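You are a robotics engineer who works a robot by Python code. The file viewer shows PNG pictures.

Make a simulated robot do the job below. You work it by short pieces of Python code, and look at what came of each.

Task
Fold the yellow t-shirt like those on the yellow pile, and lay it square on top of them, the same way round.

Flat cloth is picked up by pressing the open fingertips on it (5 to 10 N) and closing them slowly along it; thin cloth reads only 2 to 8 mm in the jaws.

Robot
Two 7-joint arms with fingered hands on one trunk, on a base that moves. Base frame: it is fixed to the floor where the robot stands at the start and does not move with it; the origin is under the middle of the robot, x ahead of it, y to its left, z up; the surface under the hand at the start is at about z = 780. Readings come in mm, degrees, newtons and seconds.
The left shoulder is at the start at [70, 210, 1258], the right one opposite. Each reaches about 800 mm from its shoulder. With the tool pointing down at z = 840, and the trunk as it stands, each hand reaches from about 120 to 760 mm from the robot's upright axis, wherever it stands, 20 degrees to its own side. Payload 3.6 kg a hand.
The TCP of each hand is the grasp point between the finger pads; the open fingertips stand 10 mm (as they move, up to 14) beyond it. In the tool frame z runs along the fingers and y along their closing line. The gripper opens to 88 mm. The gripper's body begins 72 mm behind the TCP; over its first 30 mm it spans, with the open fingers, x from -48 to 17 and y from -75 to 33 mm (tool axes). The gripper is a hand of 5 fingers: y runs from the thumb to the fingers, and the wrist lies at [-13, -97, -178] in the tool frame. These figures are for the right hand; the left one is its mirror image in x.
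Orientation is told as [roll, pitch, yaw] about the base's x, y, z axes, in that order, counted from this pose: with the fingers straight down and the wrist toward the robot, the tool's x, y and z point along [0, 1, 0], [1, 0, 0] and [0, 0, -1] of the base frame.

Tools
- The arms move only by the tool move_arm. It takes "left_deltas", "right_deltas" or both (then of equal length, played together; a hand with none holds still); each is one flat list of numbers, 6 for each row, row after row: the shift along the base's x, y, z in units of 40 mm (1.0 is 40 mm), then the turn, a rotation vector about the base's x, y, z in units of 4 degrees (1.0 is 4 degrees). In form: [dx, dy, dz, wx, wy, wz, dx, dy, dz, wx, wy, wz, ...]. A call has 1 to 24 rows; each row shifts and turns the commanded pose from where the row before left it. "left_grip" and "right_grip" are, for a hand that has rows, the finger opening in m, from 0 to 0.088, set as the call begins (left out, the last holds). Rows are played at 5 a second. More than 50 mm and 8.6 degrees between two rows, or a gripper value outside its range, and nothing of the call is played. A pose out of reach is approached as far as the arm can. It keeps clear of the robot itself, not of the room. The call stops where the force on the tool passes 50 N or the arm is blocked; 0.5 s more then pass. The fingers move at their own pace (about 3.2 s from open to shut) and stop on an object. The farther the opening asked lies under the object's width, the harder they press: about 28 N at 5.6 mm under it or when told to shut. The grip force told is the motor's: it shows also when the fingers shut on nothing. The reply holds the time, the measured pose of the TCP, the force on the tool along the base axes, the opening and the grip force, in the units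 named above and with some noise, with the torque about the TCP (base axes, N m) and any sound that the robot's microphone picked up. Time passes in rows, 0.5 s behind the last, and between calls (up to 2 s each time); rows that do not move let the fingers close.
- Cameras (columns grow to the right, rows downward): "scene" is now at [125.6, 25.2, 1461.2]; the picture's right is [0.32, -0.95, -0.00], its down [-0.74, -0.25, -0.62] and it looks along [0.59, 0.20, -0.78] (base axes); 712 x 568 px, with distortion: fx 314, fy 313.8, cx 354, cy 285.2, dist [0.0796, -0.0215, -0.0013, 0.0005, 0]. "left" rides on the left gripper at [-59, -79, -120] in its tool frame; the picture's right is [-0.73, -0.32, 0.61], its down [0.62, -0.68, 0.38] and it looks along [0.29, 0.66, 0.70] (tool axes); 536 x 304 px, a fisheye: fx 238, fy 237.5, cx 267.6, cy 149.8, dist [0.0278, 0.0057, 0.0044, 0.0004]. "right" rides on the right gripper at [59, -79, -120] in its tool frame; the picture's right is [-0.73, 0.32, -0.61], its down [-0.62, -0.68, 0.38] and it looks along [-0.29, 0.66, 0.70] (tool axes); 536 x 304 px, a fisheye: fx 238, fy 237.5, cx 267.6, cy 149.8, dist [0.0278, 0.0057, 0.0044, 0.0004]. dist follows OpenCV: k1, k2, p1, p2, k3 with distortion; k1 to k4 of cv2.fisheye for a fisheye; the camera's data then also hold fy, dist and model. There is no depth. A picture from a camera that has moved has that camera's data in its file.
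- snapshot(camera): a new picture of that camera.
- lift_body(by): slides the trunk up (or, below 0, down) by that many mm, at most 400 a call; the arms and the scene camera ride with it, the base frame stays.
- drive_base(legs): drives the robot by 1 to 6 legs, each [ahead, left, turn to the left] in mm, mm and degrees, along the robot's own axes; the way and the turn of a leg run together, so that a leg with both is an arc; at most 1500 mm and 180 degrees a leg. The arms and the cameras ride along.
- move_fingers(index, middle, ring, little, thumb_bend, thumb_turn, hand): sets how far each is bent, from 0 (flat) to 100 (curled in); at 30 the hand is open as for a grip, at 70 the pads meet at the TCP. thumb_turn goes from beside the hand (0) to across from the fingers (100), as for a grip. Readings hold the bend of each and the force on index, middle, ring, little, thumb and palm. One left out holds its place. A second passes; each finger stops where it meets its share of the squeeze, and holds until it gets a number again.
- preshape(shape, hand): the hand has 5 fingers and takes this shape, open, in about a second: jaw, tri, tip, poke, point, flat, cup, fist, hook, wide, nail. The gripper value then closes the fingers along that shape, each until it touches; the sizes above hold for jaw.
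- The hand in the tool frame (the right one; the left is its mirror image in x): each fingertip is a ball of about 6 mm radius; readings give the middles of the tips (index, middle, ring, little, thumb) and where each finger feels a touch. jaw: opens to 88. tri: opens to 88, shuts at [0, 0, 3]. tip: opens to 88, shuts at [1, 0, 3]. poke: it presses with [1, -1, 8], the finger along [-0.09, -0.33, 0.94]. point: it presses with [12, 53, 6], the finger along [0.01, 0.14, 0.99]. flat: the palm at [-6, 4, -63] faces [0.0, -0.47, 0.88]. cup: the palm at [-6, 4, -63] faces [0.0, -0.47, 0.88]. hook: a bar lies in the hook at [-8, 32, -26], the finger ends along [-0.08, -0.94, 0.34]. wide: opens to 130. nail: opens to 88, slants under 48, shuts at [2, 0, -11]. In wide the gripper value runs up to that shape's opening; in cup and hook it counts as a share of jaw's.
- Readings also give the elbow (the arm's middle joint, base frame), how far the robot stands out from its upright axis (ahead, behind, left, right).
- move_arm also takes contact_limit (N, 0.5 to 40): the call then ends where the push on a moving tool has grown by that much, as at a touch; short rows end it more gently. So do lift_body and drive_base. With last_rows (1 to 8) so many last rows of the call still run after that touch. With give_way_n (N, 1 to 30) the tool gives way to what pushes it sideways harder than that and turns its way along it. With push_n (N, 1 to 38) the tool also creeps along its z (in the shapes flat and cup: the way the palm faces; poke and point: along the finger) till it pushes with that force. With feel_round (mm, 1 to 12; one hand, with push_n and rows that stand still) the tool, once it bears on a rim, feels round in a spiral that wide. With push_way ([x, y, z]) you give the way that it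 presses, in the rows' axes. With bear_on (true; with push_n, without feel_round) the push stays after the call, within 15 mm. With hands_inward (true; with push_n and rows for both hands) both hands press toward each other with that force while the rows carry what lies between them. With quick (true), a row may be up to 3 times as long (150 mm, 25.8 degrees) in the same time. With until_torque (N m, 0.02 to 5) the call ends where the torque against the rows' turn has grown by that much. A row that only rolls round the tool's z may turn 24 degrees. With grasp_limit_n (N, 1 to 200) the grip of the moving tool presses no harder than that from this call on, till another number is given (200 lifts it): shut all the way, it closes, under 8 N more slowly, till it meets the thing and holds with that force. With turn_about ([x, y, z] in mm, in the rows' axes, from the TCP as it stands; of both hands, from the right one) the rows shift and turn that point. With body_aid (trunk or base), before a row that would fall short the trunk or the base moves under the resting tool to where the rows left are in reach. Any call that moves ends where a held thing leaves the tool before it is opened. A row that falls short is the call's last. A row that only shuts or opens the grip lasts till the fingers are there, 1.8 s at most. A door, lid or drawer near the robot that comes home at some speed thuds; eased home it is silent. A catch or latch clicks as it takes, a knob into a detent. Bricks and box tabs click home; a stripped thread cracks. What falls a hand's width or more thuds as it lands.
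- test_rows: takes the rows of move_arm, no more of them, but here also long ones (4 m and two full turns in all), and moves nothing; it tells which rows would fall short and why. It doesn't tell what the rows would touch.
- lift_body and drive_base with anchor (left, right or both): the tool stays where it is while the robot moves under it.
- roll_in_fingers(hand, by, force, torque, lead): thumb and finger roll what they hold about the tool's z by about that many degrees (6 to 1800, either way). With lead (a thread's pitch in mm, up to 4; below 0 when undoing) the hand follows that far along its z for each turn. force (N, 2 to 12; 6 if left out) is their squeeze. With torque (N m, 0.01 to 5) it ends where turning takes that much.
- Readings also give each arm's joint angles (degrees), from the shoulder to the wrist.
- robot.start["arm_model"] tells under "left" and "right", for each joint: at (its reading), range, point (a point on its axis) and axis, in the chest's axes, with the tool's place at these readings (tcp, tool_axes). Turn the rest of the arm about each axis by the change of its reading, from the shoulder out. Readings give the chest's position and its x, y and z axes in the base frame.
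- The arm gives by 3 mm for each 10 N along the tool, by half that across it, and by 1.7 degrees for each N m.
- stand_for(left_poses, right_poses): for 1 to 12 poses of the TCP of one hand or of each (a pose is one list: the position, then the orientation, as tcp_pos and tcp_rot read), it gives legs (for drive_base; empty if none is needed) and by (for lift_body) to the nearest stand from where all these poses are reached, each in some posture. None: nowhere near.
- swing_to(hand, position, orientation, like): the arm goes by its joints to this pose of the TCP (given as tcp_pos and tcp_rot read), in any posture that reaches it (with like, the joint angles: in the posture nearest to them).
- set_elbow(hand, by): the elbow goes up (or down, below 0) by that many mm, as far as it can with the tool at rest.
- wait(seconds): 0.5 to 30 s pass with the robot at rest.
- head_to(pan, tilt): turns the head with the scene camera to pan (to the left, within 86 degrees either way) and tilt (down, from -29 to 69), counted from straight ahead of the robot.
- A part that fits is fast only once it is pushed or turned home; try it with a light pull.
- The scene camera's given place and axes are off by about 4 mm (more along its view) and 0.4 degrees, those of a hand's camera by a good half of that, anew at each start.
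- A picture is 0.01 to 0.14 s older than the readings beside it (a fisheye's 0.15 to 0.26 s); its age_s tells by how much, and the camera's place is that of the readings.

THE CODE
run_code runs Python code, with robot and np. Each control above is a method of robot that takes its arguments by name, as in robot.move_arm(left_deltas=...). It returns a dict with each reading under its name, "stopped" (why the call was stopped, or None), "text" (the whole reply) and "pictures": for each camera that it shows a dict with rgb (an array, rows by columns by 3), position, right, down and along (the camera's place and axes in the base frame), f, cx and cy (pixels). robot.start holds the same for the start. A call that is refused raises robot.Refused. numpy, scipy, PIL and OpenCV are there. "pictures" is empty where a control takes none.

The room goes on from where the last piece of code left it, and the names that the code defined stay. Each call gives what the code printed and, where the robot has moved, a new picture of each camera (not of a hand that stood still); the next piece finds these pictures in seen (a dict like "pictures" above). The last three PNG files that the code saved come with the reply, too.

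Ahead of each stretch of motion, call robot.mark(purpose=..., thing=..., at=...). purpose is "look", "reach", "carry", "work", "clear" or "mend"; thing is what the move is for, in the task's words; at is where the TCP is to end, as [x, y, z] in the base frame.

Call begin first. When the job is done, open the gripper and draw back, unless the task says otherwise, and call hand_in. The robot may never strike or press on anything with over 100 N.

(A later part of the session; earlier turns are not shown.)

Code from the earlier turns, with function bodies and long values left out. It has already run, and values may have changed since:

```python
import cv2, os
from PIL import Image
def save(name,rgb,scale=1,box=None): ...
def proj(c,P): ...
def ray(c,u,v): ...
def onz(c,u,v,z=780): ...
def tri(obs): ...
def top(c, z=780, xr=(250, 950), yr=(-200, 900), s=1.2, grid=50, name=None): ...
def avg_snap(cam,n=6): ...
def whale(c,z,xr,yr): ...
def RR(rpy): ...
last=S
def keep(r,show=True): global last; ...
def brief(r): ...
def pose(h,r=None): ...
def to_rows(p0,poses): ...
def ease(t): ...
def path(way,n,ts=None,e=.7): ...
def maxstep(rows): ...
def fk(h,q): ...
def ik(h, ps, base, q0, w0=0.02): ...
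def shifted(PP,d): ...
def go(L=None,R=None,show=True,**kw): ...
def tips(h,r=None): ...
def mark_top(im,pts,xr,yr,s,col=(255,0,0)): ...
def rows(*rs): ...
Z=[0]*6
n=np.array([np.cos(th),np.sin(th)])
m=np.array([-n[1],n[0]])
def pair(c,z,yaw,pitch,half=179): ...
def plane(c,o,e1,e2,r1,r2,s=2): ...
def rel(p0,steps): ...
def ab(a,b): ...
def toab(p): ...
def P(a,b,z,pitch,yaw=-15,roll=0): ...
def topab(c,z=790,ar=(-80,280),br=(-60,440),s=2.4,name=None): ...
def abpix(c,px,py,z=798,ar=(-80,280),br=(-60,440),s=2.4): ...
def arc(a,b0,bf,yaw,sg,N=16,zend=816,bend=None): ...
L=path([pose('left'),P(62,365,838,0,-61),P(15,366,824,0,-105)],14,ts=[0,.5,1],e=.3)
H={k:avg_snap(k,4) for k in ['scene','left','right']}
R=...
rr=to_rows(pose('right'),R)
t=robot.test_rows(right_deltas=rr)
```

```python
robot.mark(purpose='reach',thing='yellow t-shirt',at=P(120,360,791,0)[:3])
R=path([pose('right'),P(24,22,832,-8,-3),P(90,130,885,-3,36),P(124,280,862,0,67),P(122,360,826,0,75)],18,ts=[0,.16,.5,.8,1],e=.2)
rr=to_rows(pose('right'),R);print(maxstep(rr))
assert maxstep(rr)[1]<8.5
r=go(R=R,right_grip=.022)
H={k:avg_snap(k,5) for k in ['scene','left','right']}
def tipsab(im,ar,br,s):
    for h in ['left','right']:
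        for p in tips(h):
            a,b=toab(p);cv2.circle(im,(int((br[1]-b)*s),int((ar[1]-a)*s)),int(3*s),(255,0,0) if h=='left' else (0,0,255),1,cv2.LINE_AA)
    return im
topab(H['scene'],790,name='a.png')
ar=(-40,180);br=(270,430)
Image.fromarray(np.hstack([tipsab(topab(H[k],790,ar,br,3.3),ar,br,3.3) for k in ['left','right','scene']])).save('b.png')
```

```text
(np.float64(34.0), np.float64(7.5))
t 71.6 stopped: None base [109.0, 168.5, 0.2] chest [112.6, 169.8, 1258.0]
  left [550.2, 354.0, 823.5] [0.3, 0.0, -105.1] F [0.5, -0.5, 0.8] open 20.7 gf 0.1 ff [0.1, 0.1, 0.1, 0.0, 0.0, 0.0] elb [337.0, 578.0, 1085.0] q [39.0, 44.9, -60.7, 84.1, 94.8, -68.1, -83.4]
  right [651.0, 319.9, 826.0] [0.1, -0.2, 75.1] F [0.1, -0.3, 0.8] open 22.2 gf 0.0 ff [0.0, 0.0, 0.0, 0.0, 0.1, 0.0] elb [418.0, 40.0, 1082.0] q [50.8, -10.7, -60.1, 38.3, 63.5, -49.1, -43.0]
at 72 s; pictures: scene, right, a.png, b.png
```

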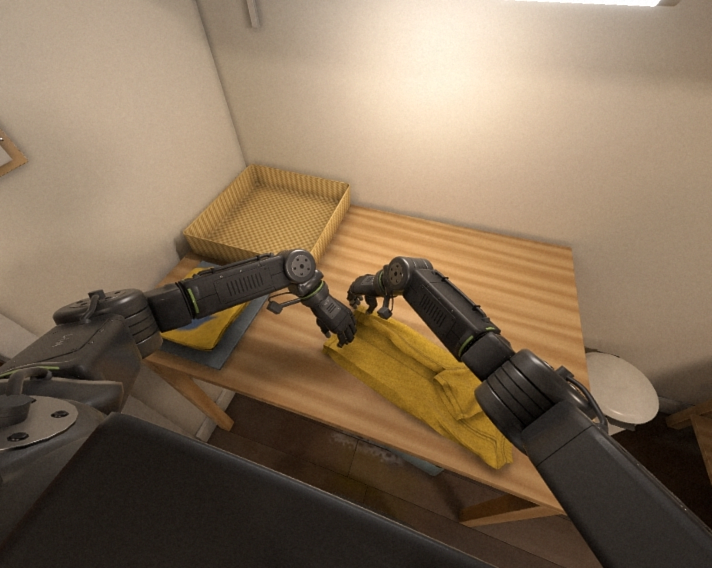

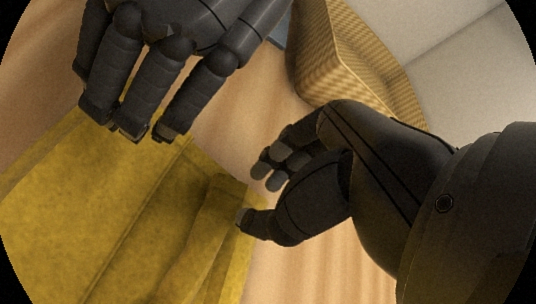

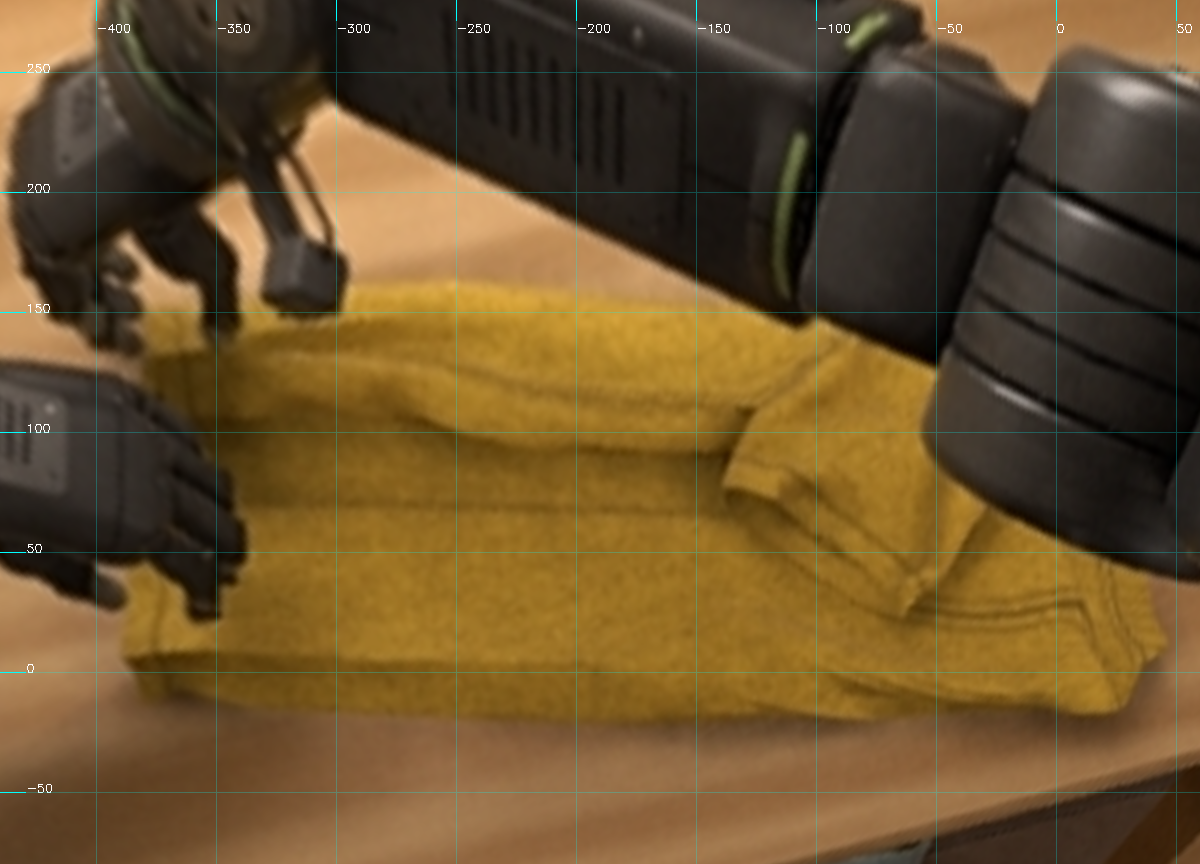

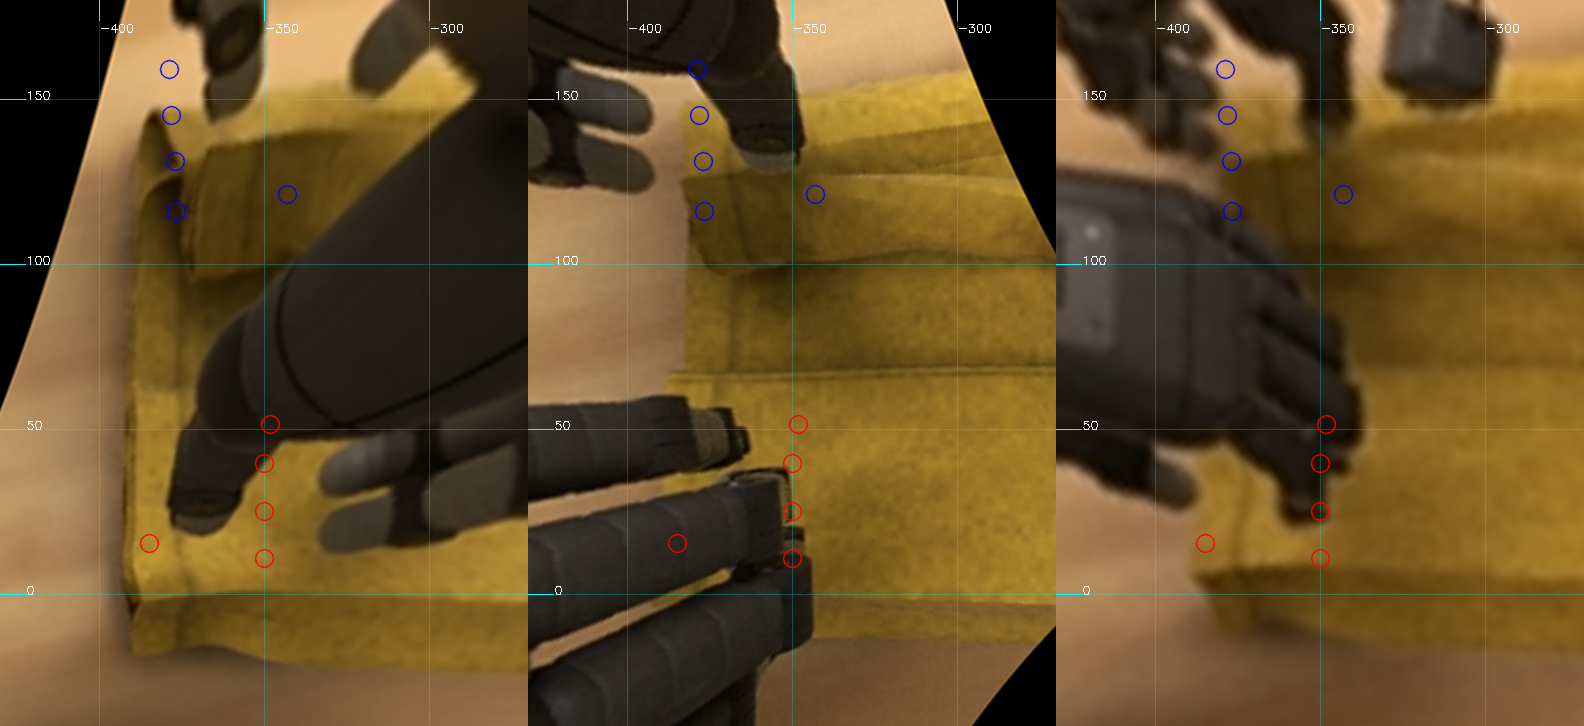

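```python
robot.mark(purpose='reach',thing='yellow t-shirt',at=P(120,356,791,0)[:3])
dl=-3*m/40/3;dr=(-4*m-2*n)/40/3
r=keep(robot.move_arm(left_deltas=rows([*dl,-.24,0,0,0],[*dl,-.22,0,0,0],[*dl,-.1,0,0,0],*[Z]*6),right_deltas=rows([*dr,-.26,0,0,0],[*dr,-.24,0,0,0],[*dr,-.12,0,0,0],*[Z]*6),push_n=7))
if min(r['left_force'][2],r['right_force'][2])>4.5:
    robot.mark(purpose='work',thing='yellow t-shirt',at=P(120,356,791,0)[:3])
    r=keep(robot.move_arm(left_deltas=rows(*[Z]*5),right_deltas=rows(*[Z]*5),push_n=7,left_grip=0,right_grip=0))
H={k:avg_snap(k,4) for k in ['scene','left','right']}
topab(H['scene'],790,name='a.png')
Image.fromarray(np.hstack([cv2.resize(H['left']['rgb'][100:300,180:420],None,fx=3,fy=3,interpolation=cv2.INTER_CUBIC),cv2.resize(H['right']['rgb'][100:300,110:350],None,fx=3,fy=3,interpolation=cv2.INTER_CUBIC)])).save('b.png')
print(toab(pose('left')),toab(pose('right')))
```

```text
t 74.1 stopped: None base [109.0, 168.5, 0.2] chest [111.0, 169.4, 1258.1]
  left [548.9, 350.6, 793.1] [0.4, 0.1, -105.1] F [0.0, 0.9, 5.9] open 22.6 gf 0.1 ff [0.0, 0.0, 0.0, 0.0, 0.1, 0.0] elb [338.0, 565.0, 1071.0] q [37.3, 41.8, -61.2, 78.6, 93.8, -66.4, -87.1]
  right [648.1, 317.2, 794.3] [0.0, -0.2, 75.2] F [1.0, -0.4, 7.4] open 21.8 gf 0.0 ff [0.0, 0.1, 0.0, 0.0, 0.1, 0.1] elb [412.0, 65.0, 1087.0] q [50.6, -15.6, -57.3, 25.1, 67.1, -44.6, -53.9]
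t 77.1 stopped: None base [109.0, 168.5, 0.2] chest [111.0, 169.8, 1258.1]
  left [549.2, 350.9, 793.3] [0.4, 0.0, -105.0] F [0.5, 0.7, 6.2] open 0.0 gf 27.8 ff [0.0, 0.0, 0.1, 0.0, 0.0, 0.1] elb [338.0, 565.0, 1071.0] q [37.3, 41.8, -61.1, 78.6, 93.9, -66.4, -87.2]
  right [648.4, 317.6, 792.9] [0.1, -0.3, 75.1] F [-0.7, 1.5, 6.5] open 0.0 gf 28.0 ff [0.0, 0.1, 0.0, 0.0, 0.0, 0.1] elb [412.0, 68.0, 1089.0] q [50.9, -16.2, -56.8, 23.5, 67.7, -44.3, -55.2]
[ 15.6 363.6] [120.1 357.1]
at 78 s; pictures: scene, right, left, a.png, b.png
```

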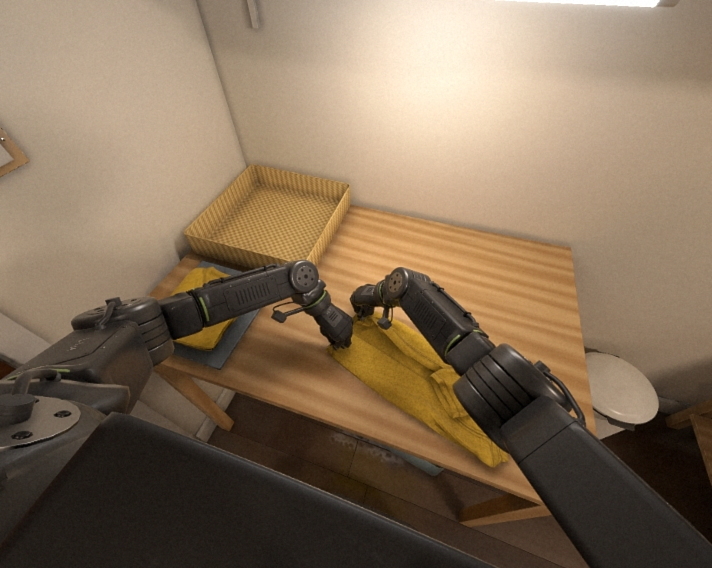

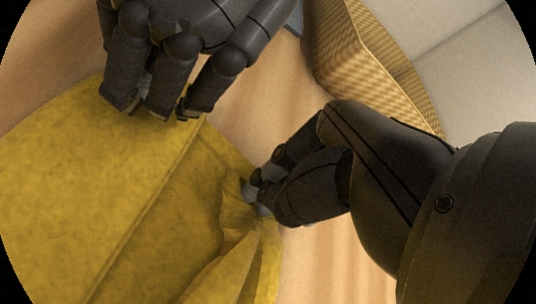

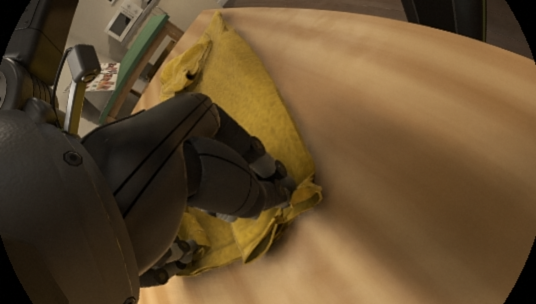

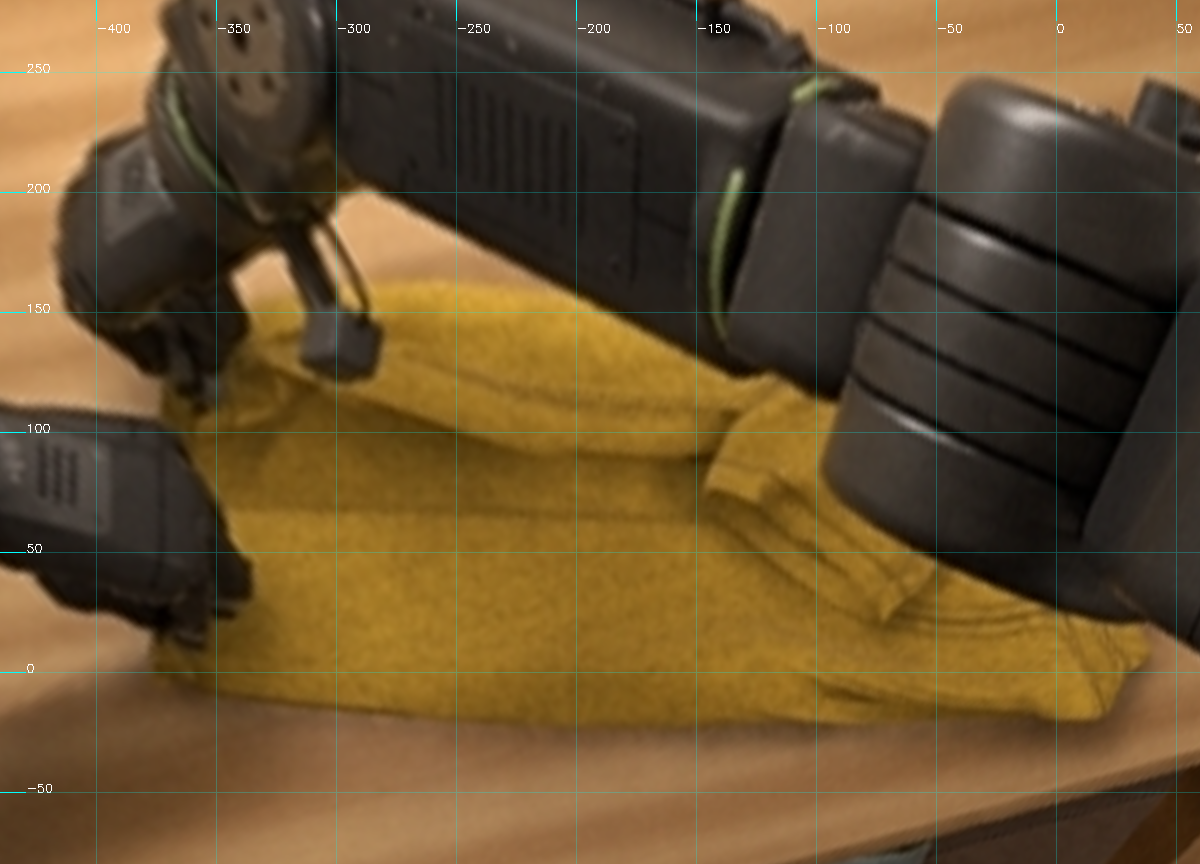

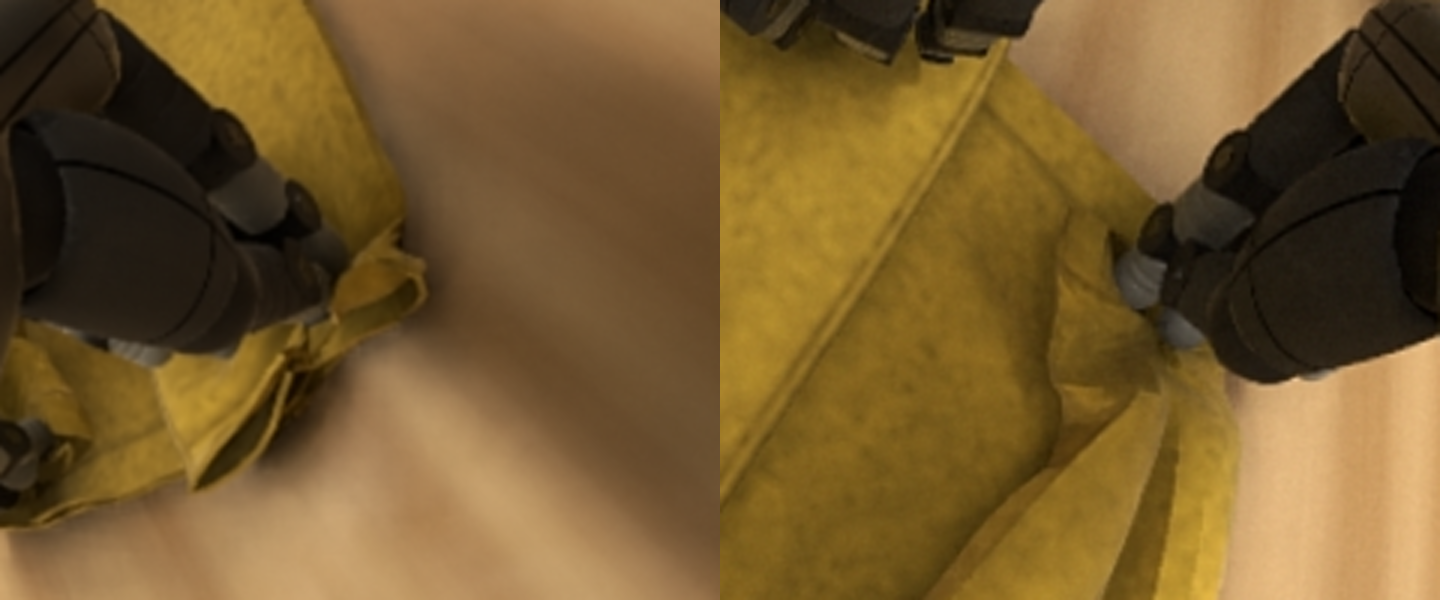

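```python
def arcp(a,b0,bf,yaw,sg,t,zend=822):
    th=np.pi*t;r=(b0-bf)-(16 if t<.5 else 10)*abs(np.sin(2*th))
    return P(a,bf+r*np.cos(th),793+r*np.sin(th)*.97+(zend-793)*t**2,sg*30*t,yaw)
ts=path([[0],[.36]],9)[:,0]
L=[arcp(15.5,363.6,192,-105,1,t) for t in ts];R=[arcp(120,357,192,75,-1,t) for t in ts]
print(maxstep(to_rows(pose('left'),L)))
robot.mark(purpose='work',thing='yellow t-shirt',at=arcp(120,357,192,75,-1,1)[:3])
r=go(L,R)
H={k:avg_snap(k,3) for k in ['scene','left','right']}
save('a.png',H['scene']['rgb'],5,(305,255,565,475))
```

```text
(np.float64(27.6), np.float64(1.7))
t 81.1 stopped: None base [109.0, 168.5, 0.2] chest [112.7, 168.6, 1256.8]
  left [521.4, 249.5, 933.9] [-0.3, 10.6, -105.3] F [0.5, -0.9, 0.7] open 0.0 gf 27.8 ff [0.0, 0.1, 0.0, 0.1, 0.0, 0.0] elb [401.0, 559.0, 1143.0] q [61.7, 40.9, -78.7, 108.2, 85.4, -69.5, -43.4]
  right [622.2, 220.0, 928.6] [0.1, -10.6, 74.9] F [0.2, 0.1, -0.5] open 1.1 gf 3.0 ff [0.1, 0.0, 0.0, 0.0, 0.0, 0.0] elb [410.0, -131.0, 1073.0] q [48.8, 21.8, -62.4, 87.9, 70.6, -52.0, -26.0]
at 81 s; pictures: scene, right, left, a.png
```

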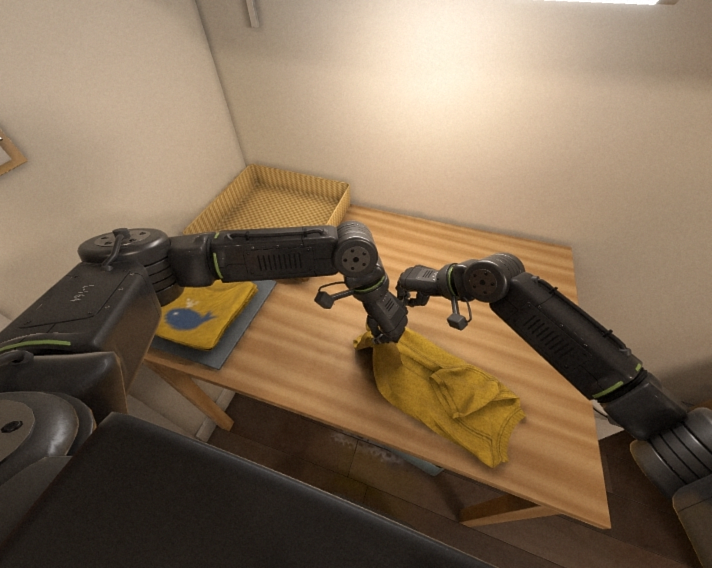

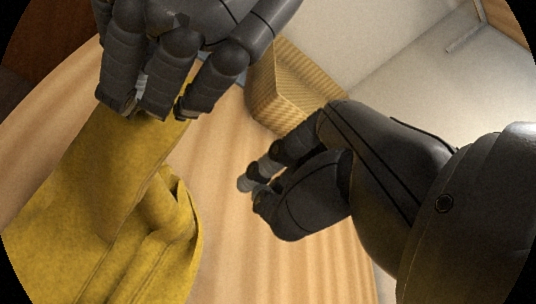

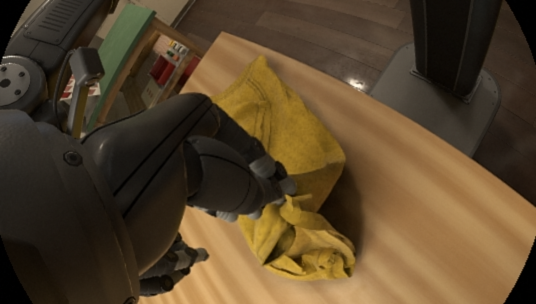

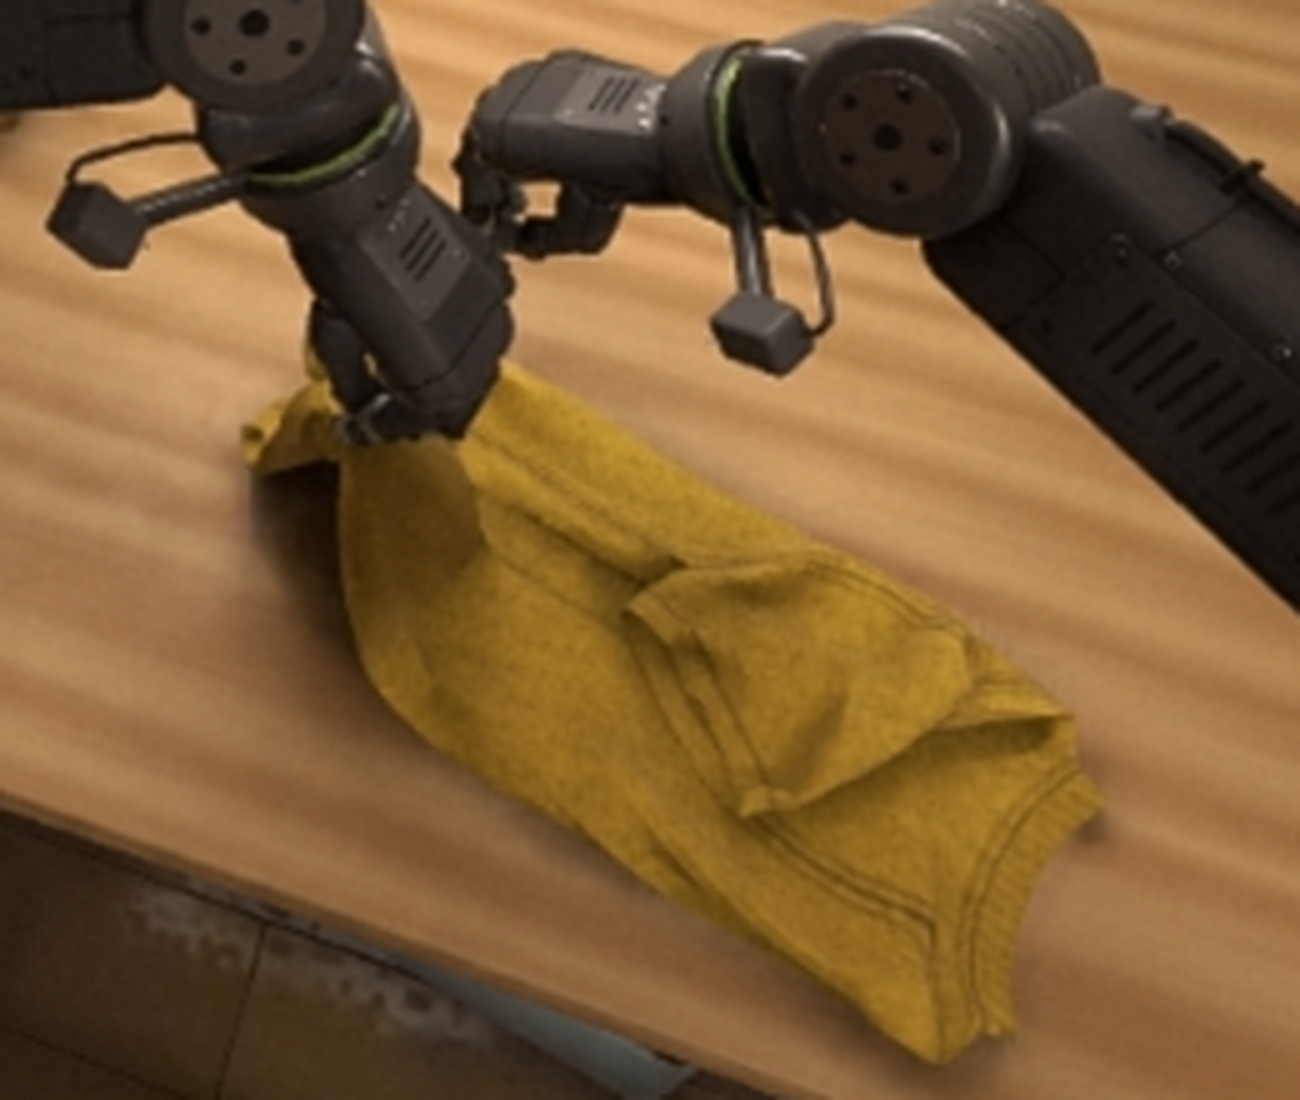

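```python
save('a.png',H['left']['rgb'],5,(190,50,400,304));save('b.png',H['right']['rgb'],4,(0,50,300,304));topab(H['scene'],790,name='c.png')
print(last['right_fingertips'],last['left_fingertips'],last['right_bend'])
```

```text
[[10.5, 3.5, 3.9], [-8.5, -1.7, 2.1], [-22.6, 1.3, 1.7], [-35.6, 4.2, -11.9], [0.4, -0.8, -3.6]] [[-4.9, -0.3, 1.7], [10.1, 4.5, 5.3], [22.7, -2.1, 1.4], [35.3, -0.4, -10.3], [3.2, -0.3, 1.6]] [68.0, 73.0, 71.0, 71.0, 64.0, 100.0]
at 81 s; pictures: a.png, b.png, c.png
```

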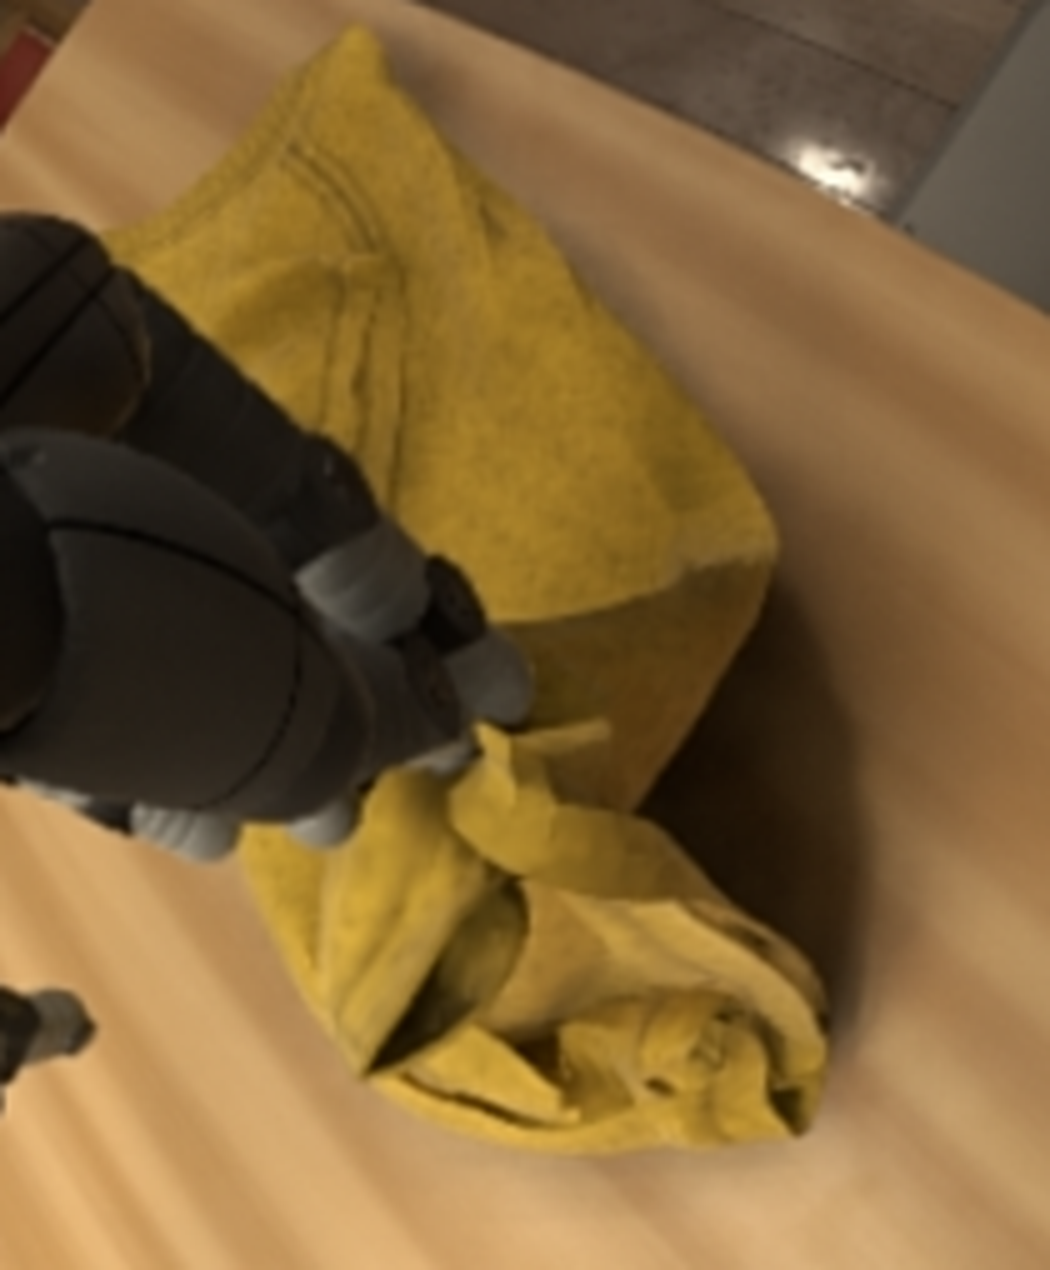

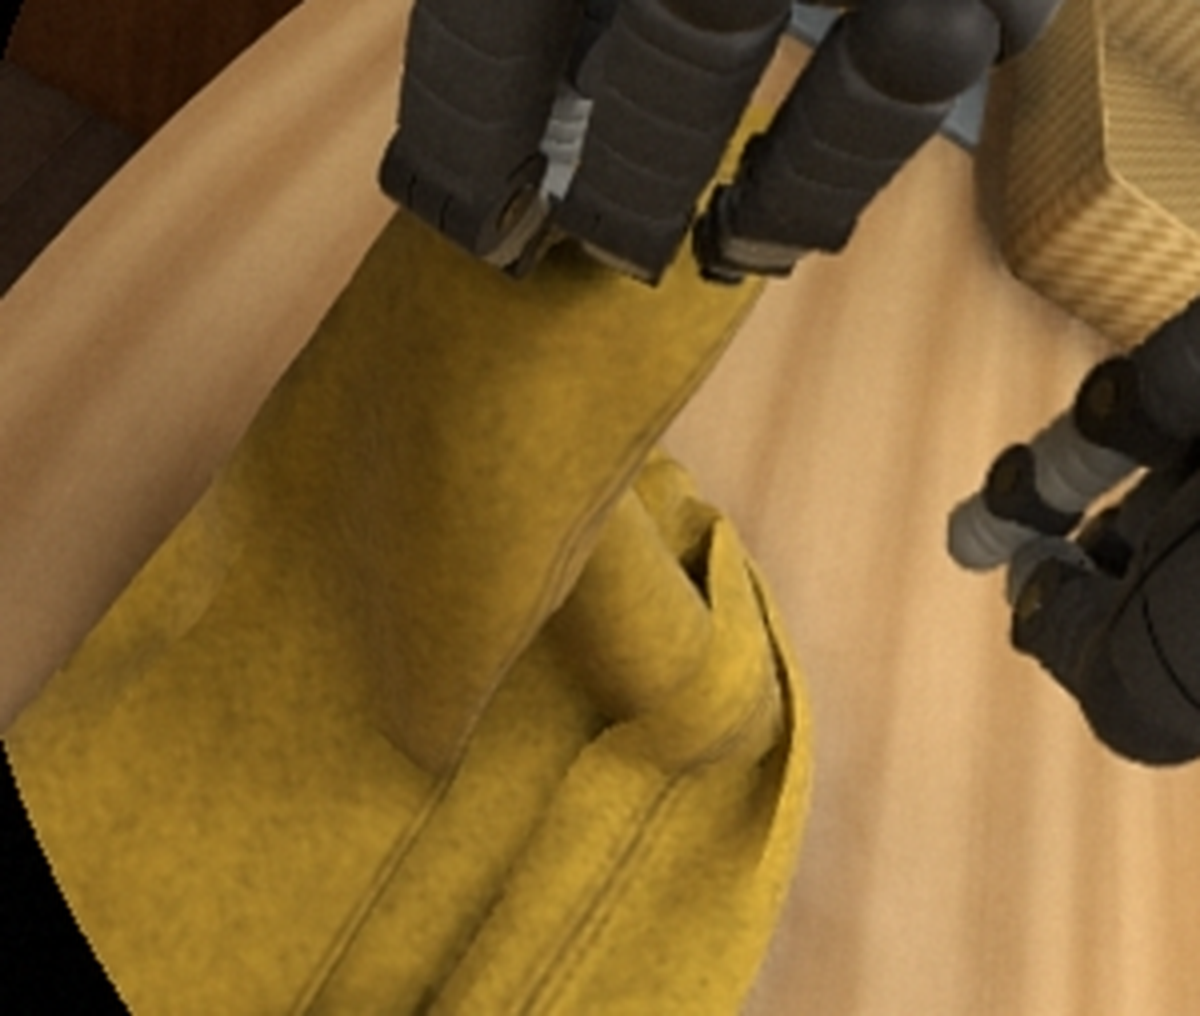

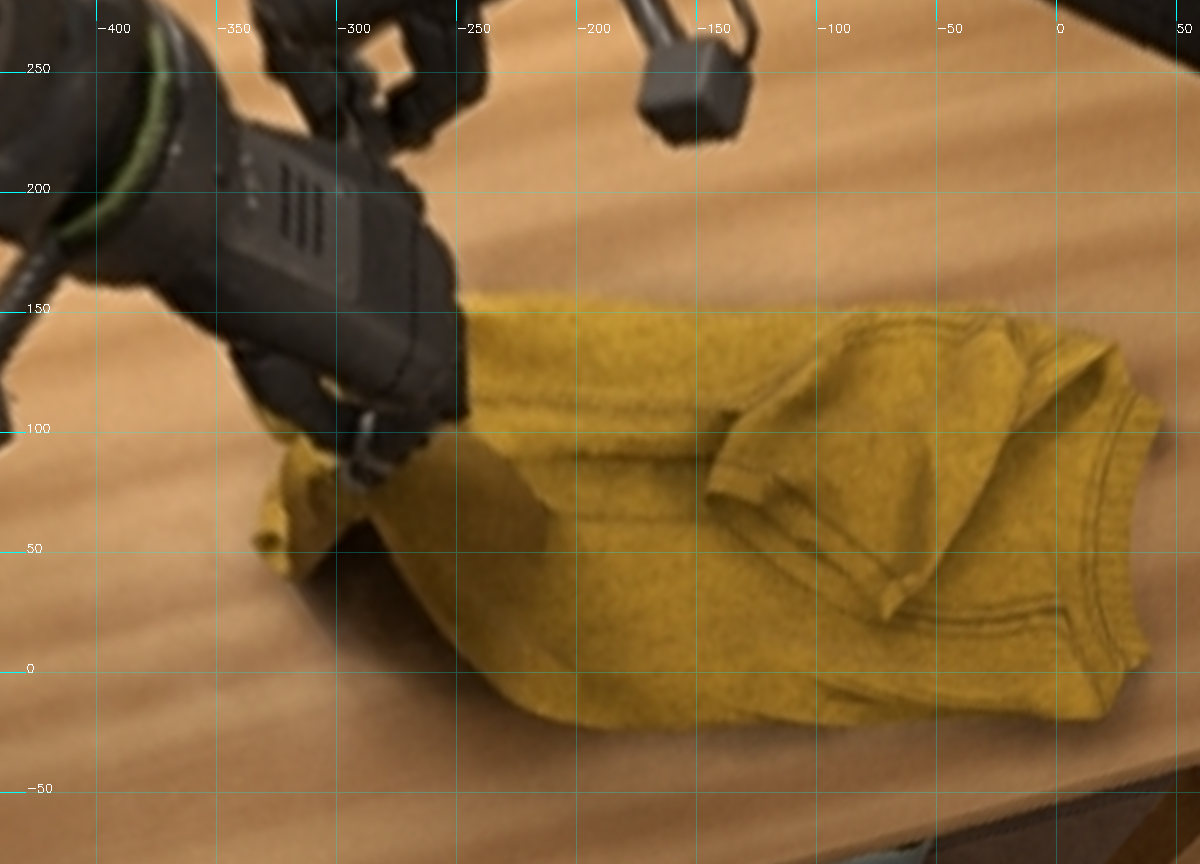

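```python
def arcb(a,b0,bf,yaw,sg,t,z0):
    th=np.pi*t;r=(b0-bf)-8*abs(np.sin(2*th))
    return P(a,bf+r*np.cos(th),z0+r*np.sin(th)*.93,sg*30*t,yaw)
ts=path([[.36],[0]],10)[:,0]
L=[arcb(15.5,367,192,-105,1,t,800) for t in ts]
R=path([pose('right'),P(124,320,890,-4,75),P(124,350,850,0,75)],10)
print(np.round(L[0]),pose('left'))
robot.mark(purpose='mend',thing='yellow t-shirt',at=L[-1][:3])
r=go(L,R,right_grip=.04)
H={k:avg_snap(k,4) for k in ['scene','left','right']}
topab(H['scene'],790,name='a.png');save('b.png',H['left']['rgb'],4,(120,50,400,304));save('c.png',H['right']['rgb'],4,(0,50,300,304))
```

```text
[ 525.  262.  938.    0.   10. -105.] [ 5.214e+02  2.495e+02  9.339e+02 -3.000e-01  1.060e+01 -1.053e+02]
t 83.8 stopped: None base [109.0, 168.5, 0.2] chest [112.5, 169.6, 1257.4]
  left [549.8, 355.2, 800.0] [0.0, 0.3, -104.8] F [0.3, -0.8, 0.8] open 0.0 gf 28.2 ff [0.1, 0.0, 0.1, 0.0, 0.1, 0.0] elb [351.0, 577.0, 1098.0] q [45.4, 45.2, -73.7, 80.1, 101.5, -60.8, -86.8]
  right [650.4, 310.3, 848.9] [0.0, 0.0, 75.3] F [0.6, 0.3, 0.1] open 39.2 gf 0.1 ff [0.0, 0.0, 0.0, 0.0, 0.1, 0.1] elb [437.0, 7.0, 1096.0] q [56.5, -3.8, -74.4, 48.2, 73.5, -47.1, -33.9]
at 84 s; pictures: scene, right, left, a.png, b.png, c.png
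```

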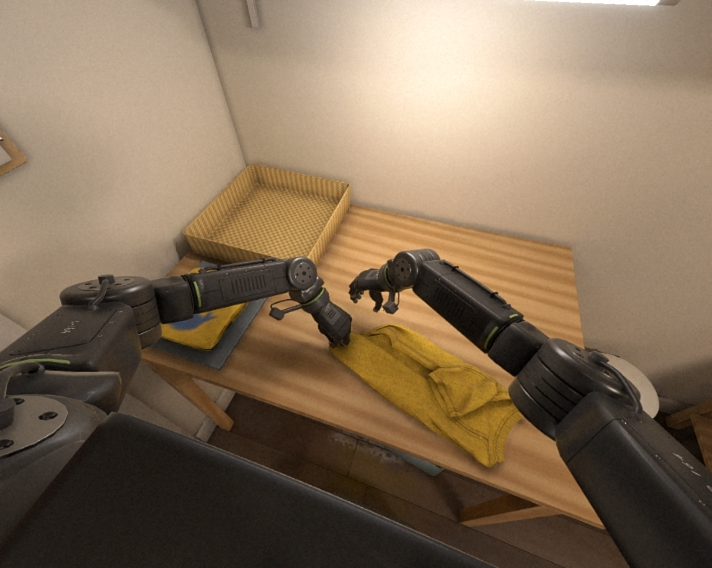

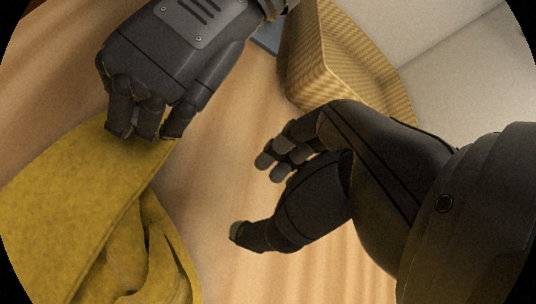

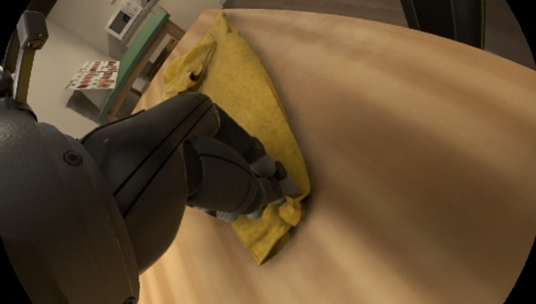

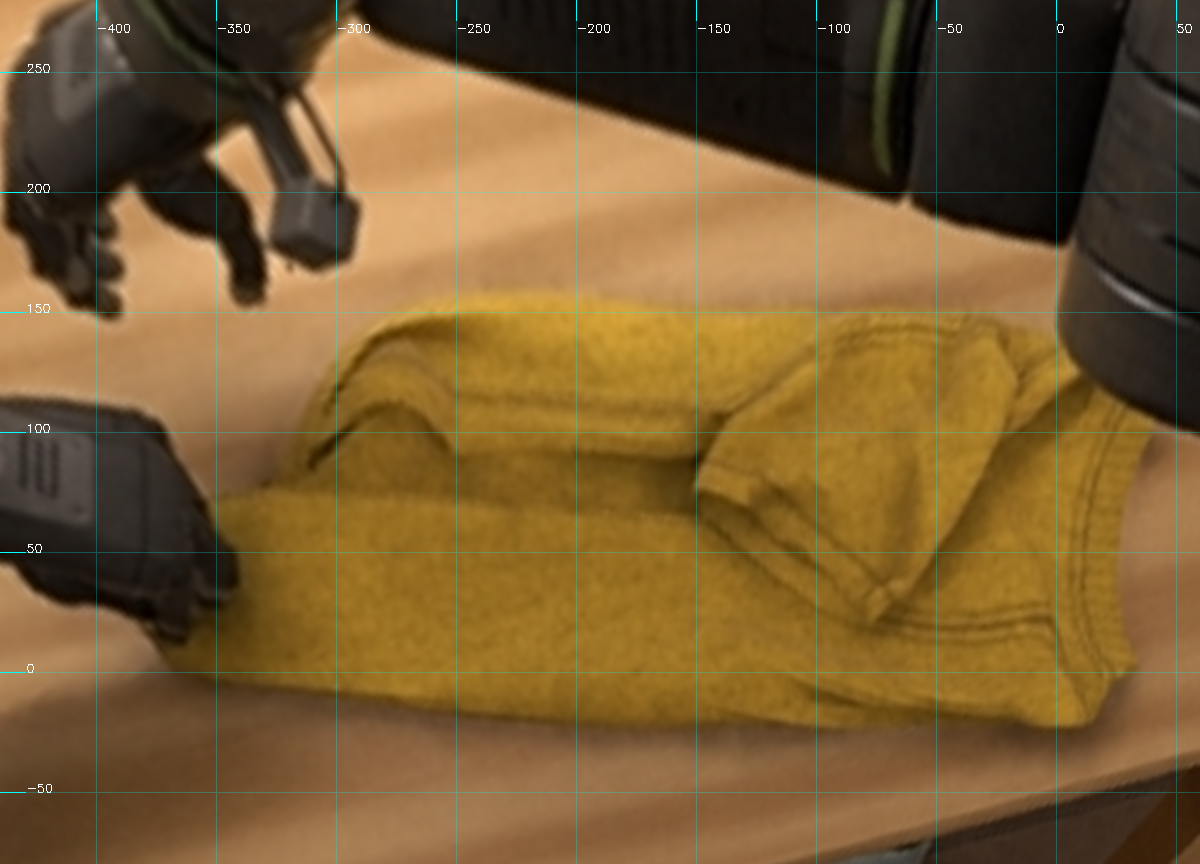

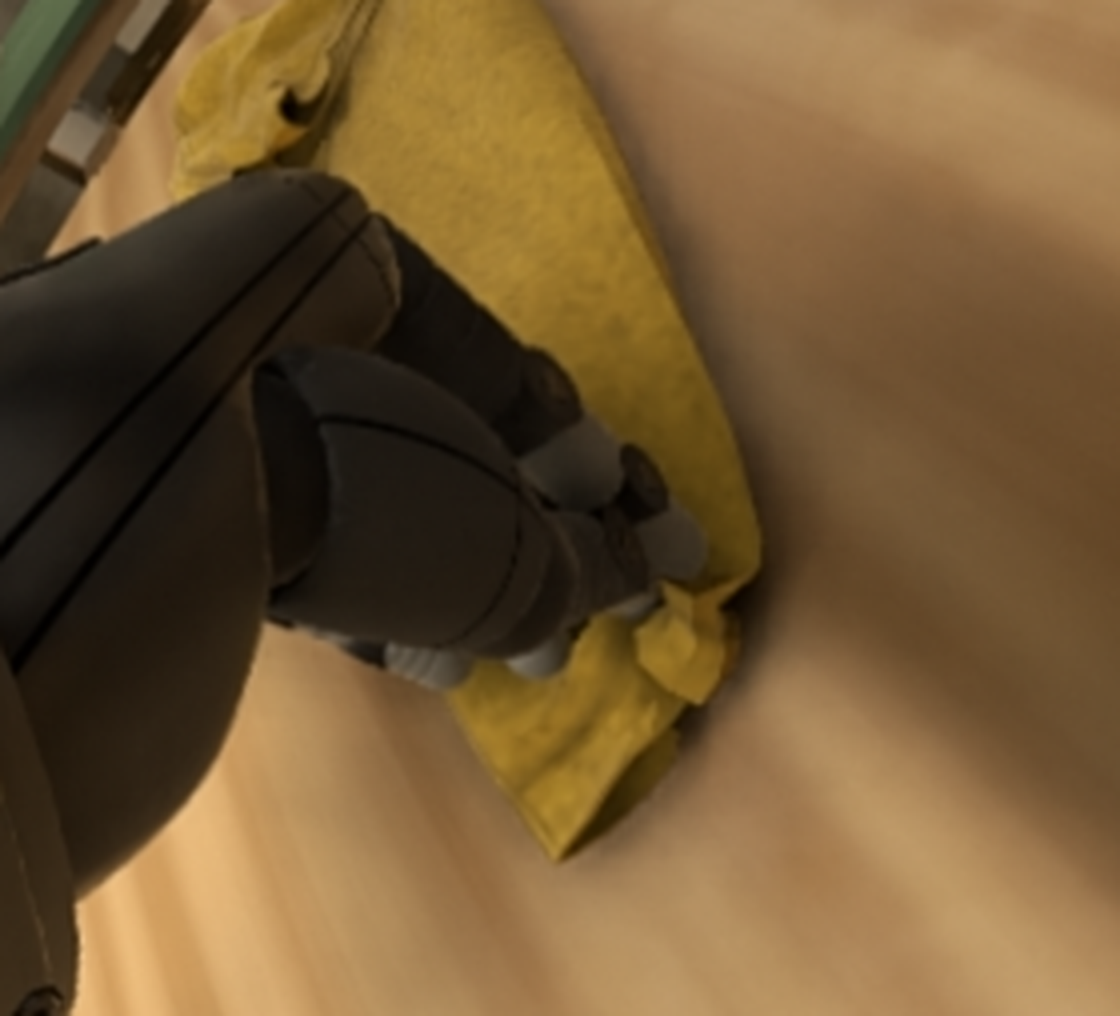

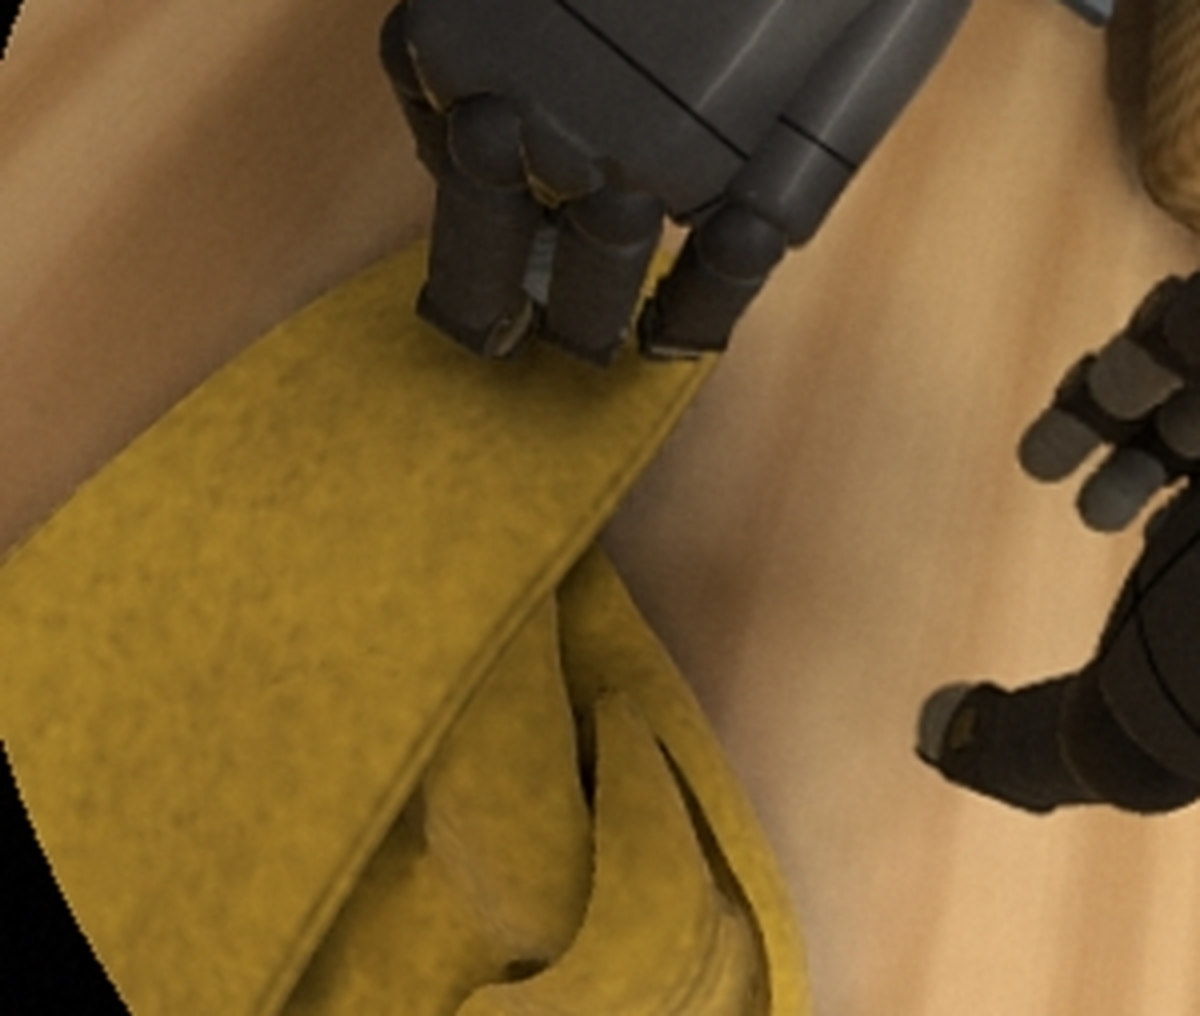

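```python
robot.mark(purpose='mend',thing='yellow t-shirt',at=P(128,352,798,0)[:3])
R=path([pose('right'),P(108,285,842,0,75),P(96,256,815,0,75),P(95,256,798,0,75)],8,ts=[0,.45,.78,1],e=.5)
R2=path([P(95,256,798,0,75),P(106,300,798,0,75),P(122,340,798,0,75)],10,e=.5)
t=robot.test_rows(right_deltas=to_rows(pose('right'),list(R)+list(R2)));print(t['text'][:100])
assert t['text'].startswith('every')
r=go(R=list(R)+list(R2),right_grip=.008)
H={k:avg_snap(k,4) for k in ['scene','left','right']}
topab(H['scene'],790,name='a.png');save('b.png',H['left']['rgb'],4,(120,50,400,304));save('c.png',H['right']['rgb'],4,(0,50,300,304))
```

```text
every row is in reach
right fingertips at the last pose, as now bent (base frame): [[647.0, 326.0, 7
t 88.0 stopped: None base [109.0, 168.5, 0.2] chest [112.5, 169.5, 1257.3]
  left [549.8, 355.2, 799.9] [0.0, 0.3, -104.8] F [0.5, 0.3, 0.8] open 0.0 gf 28.1 ff [0.1, 0.0, 0.0, 0.1, 0.0, 0.0] elb [351.0, 577.0, 1098.0] q [45.4, 45.2, -73.7, 80.0, 101.5, -60.9, -86.8]
  right [645.3, 300.4, 798.1] [0.0, 0.0, 74.8] F [0.2, -0.6, 0.6] open 7.8 gf 0.0 ff [0.0, 0.1, 0.0, 0.0, 0.0, 0.0] elb [430.0, 19.0, 1088.0] q [55.1, -6.0, -81.3, 38.8, 83.3, -39.6, -42.2]
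at 88 s; pictures: scene, right, a.png, b.png, c.png
```

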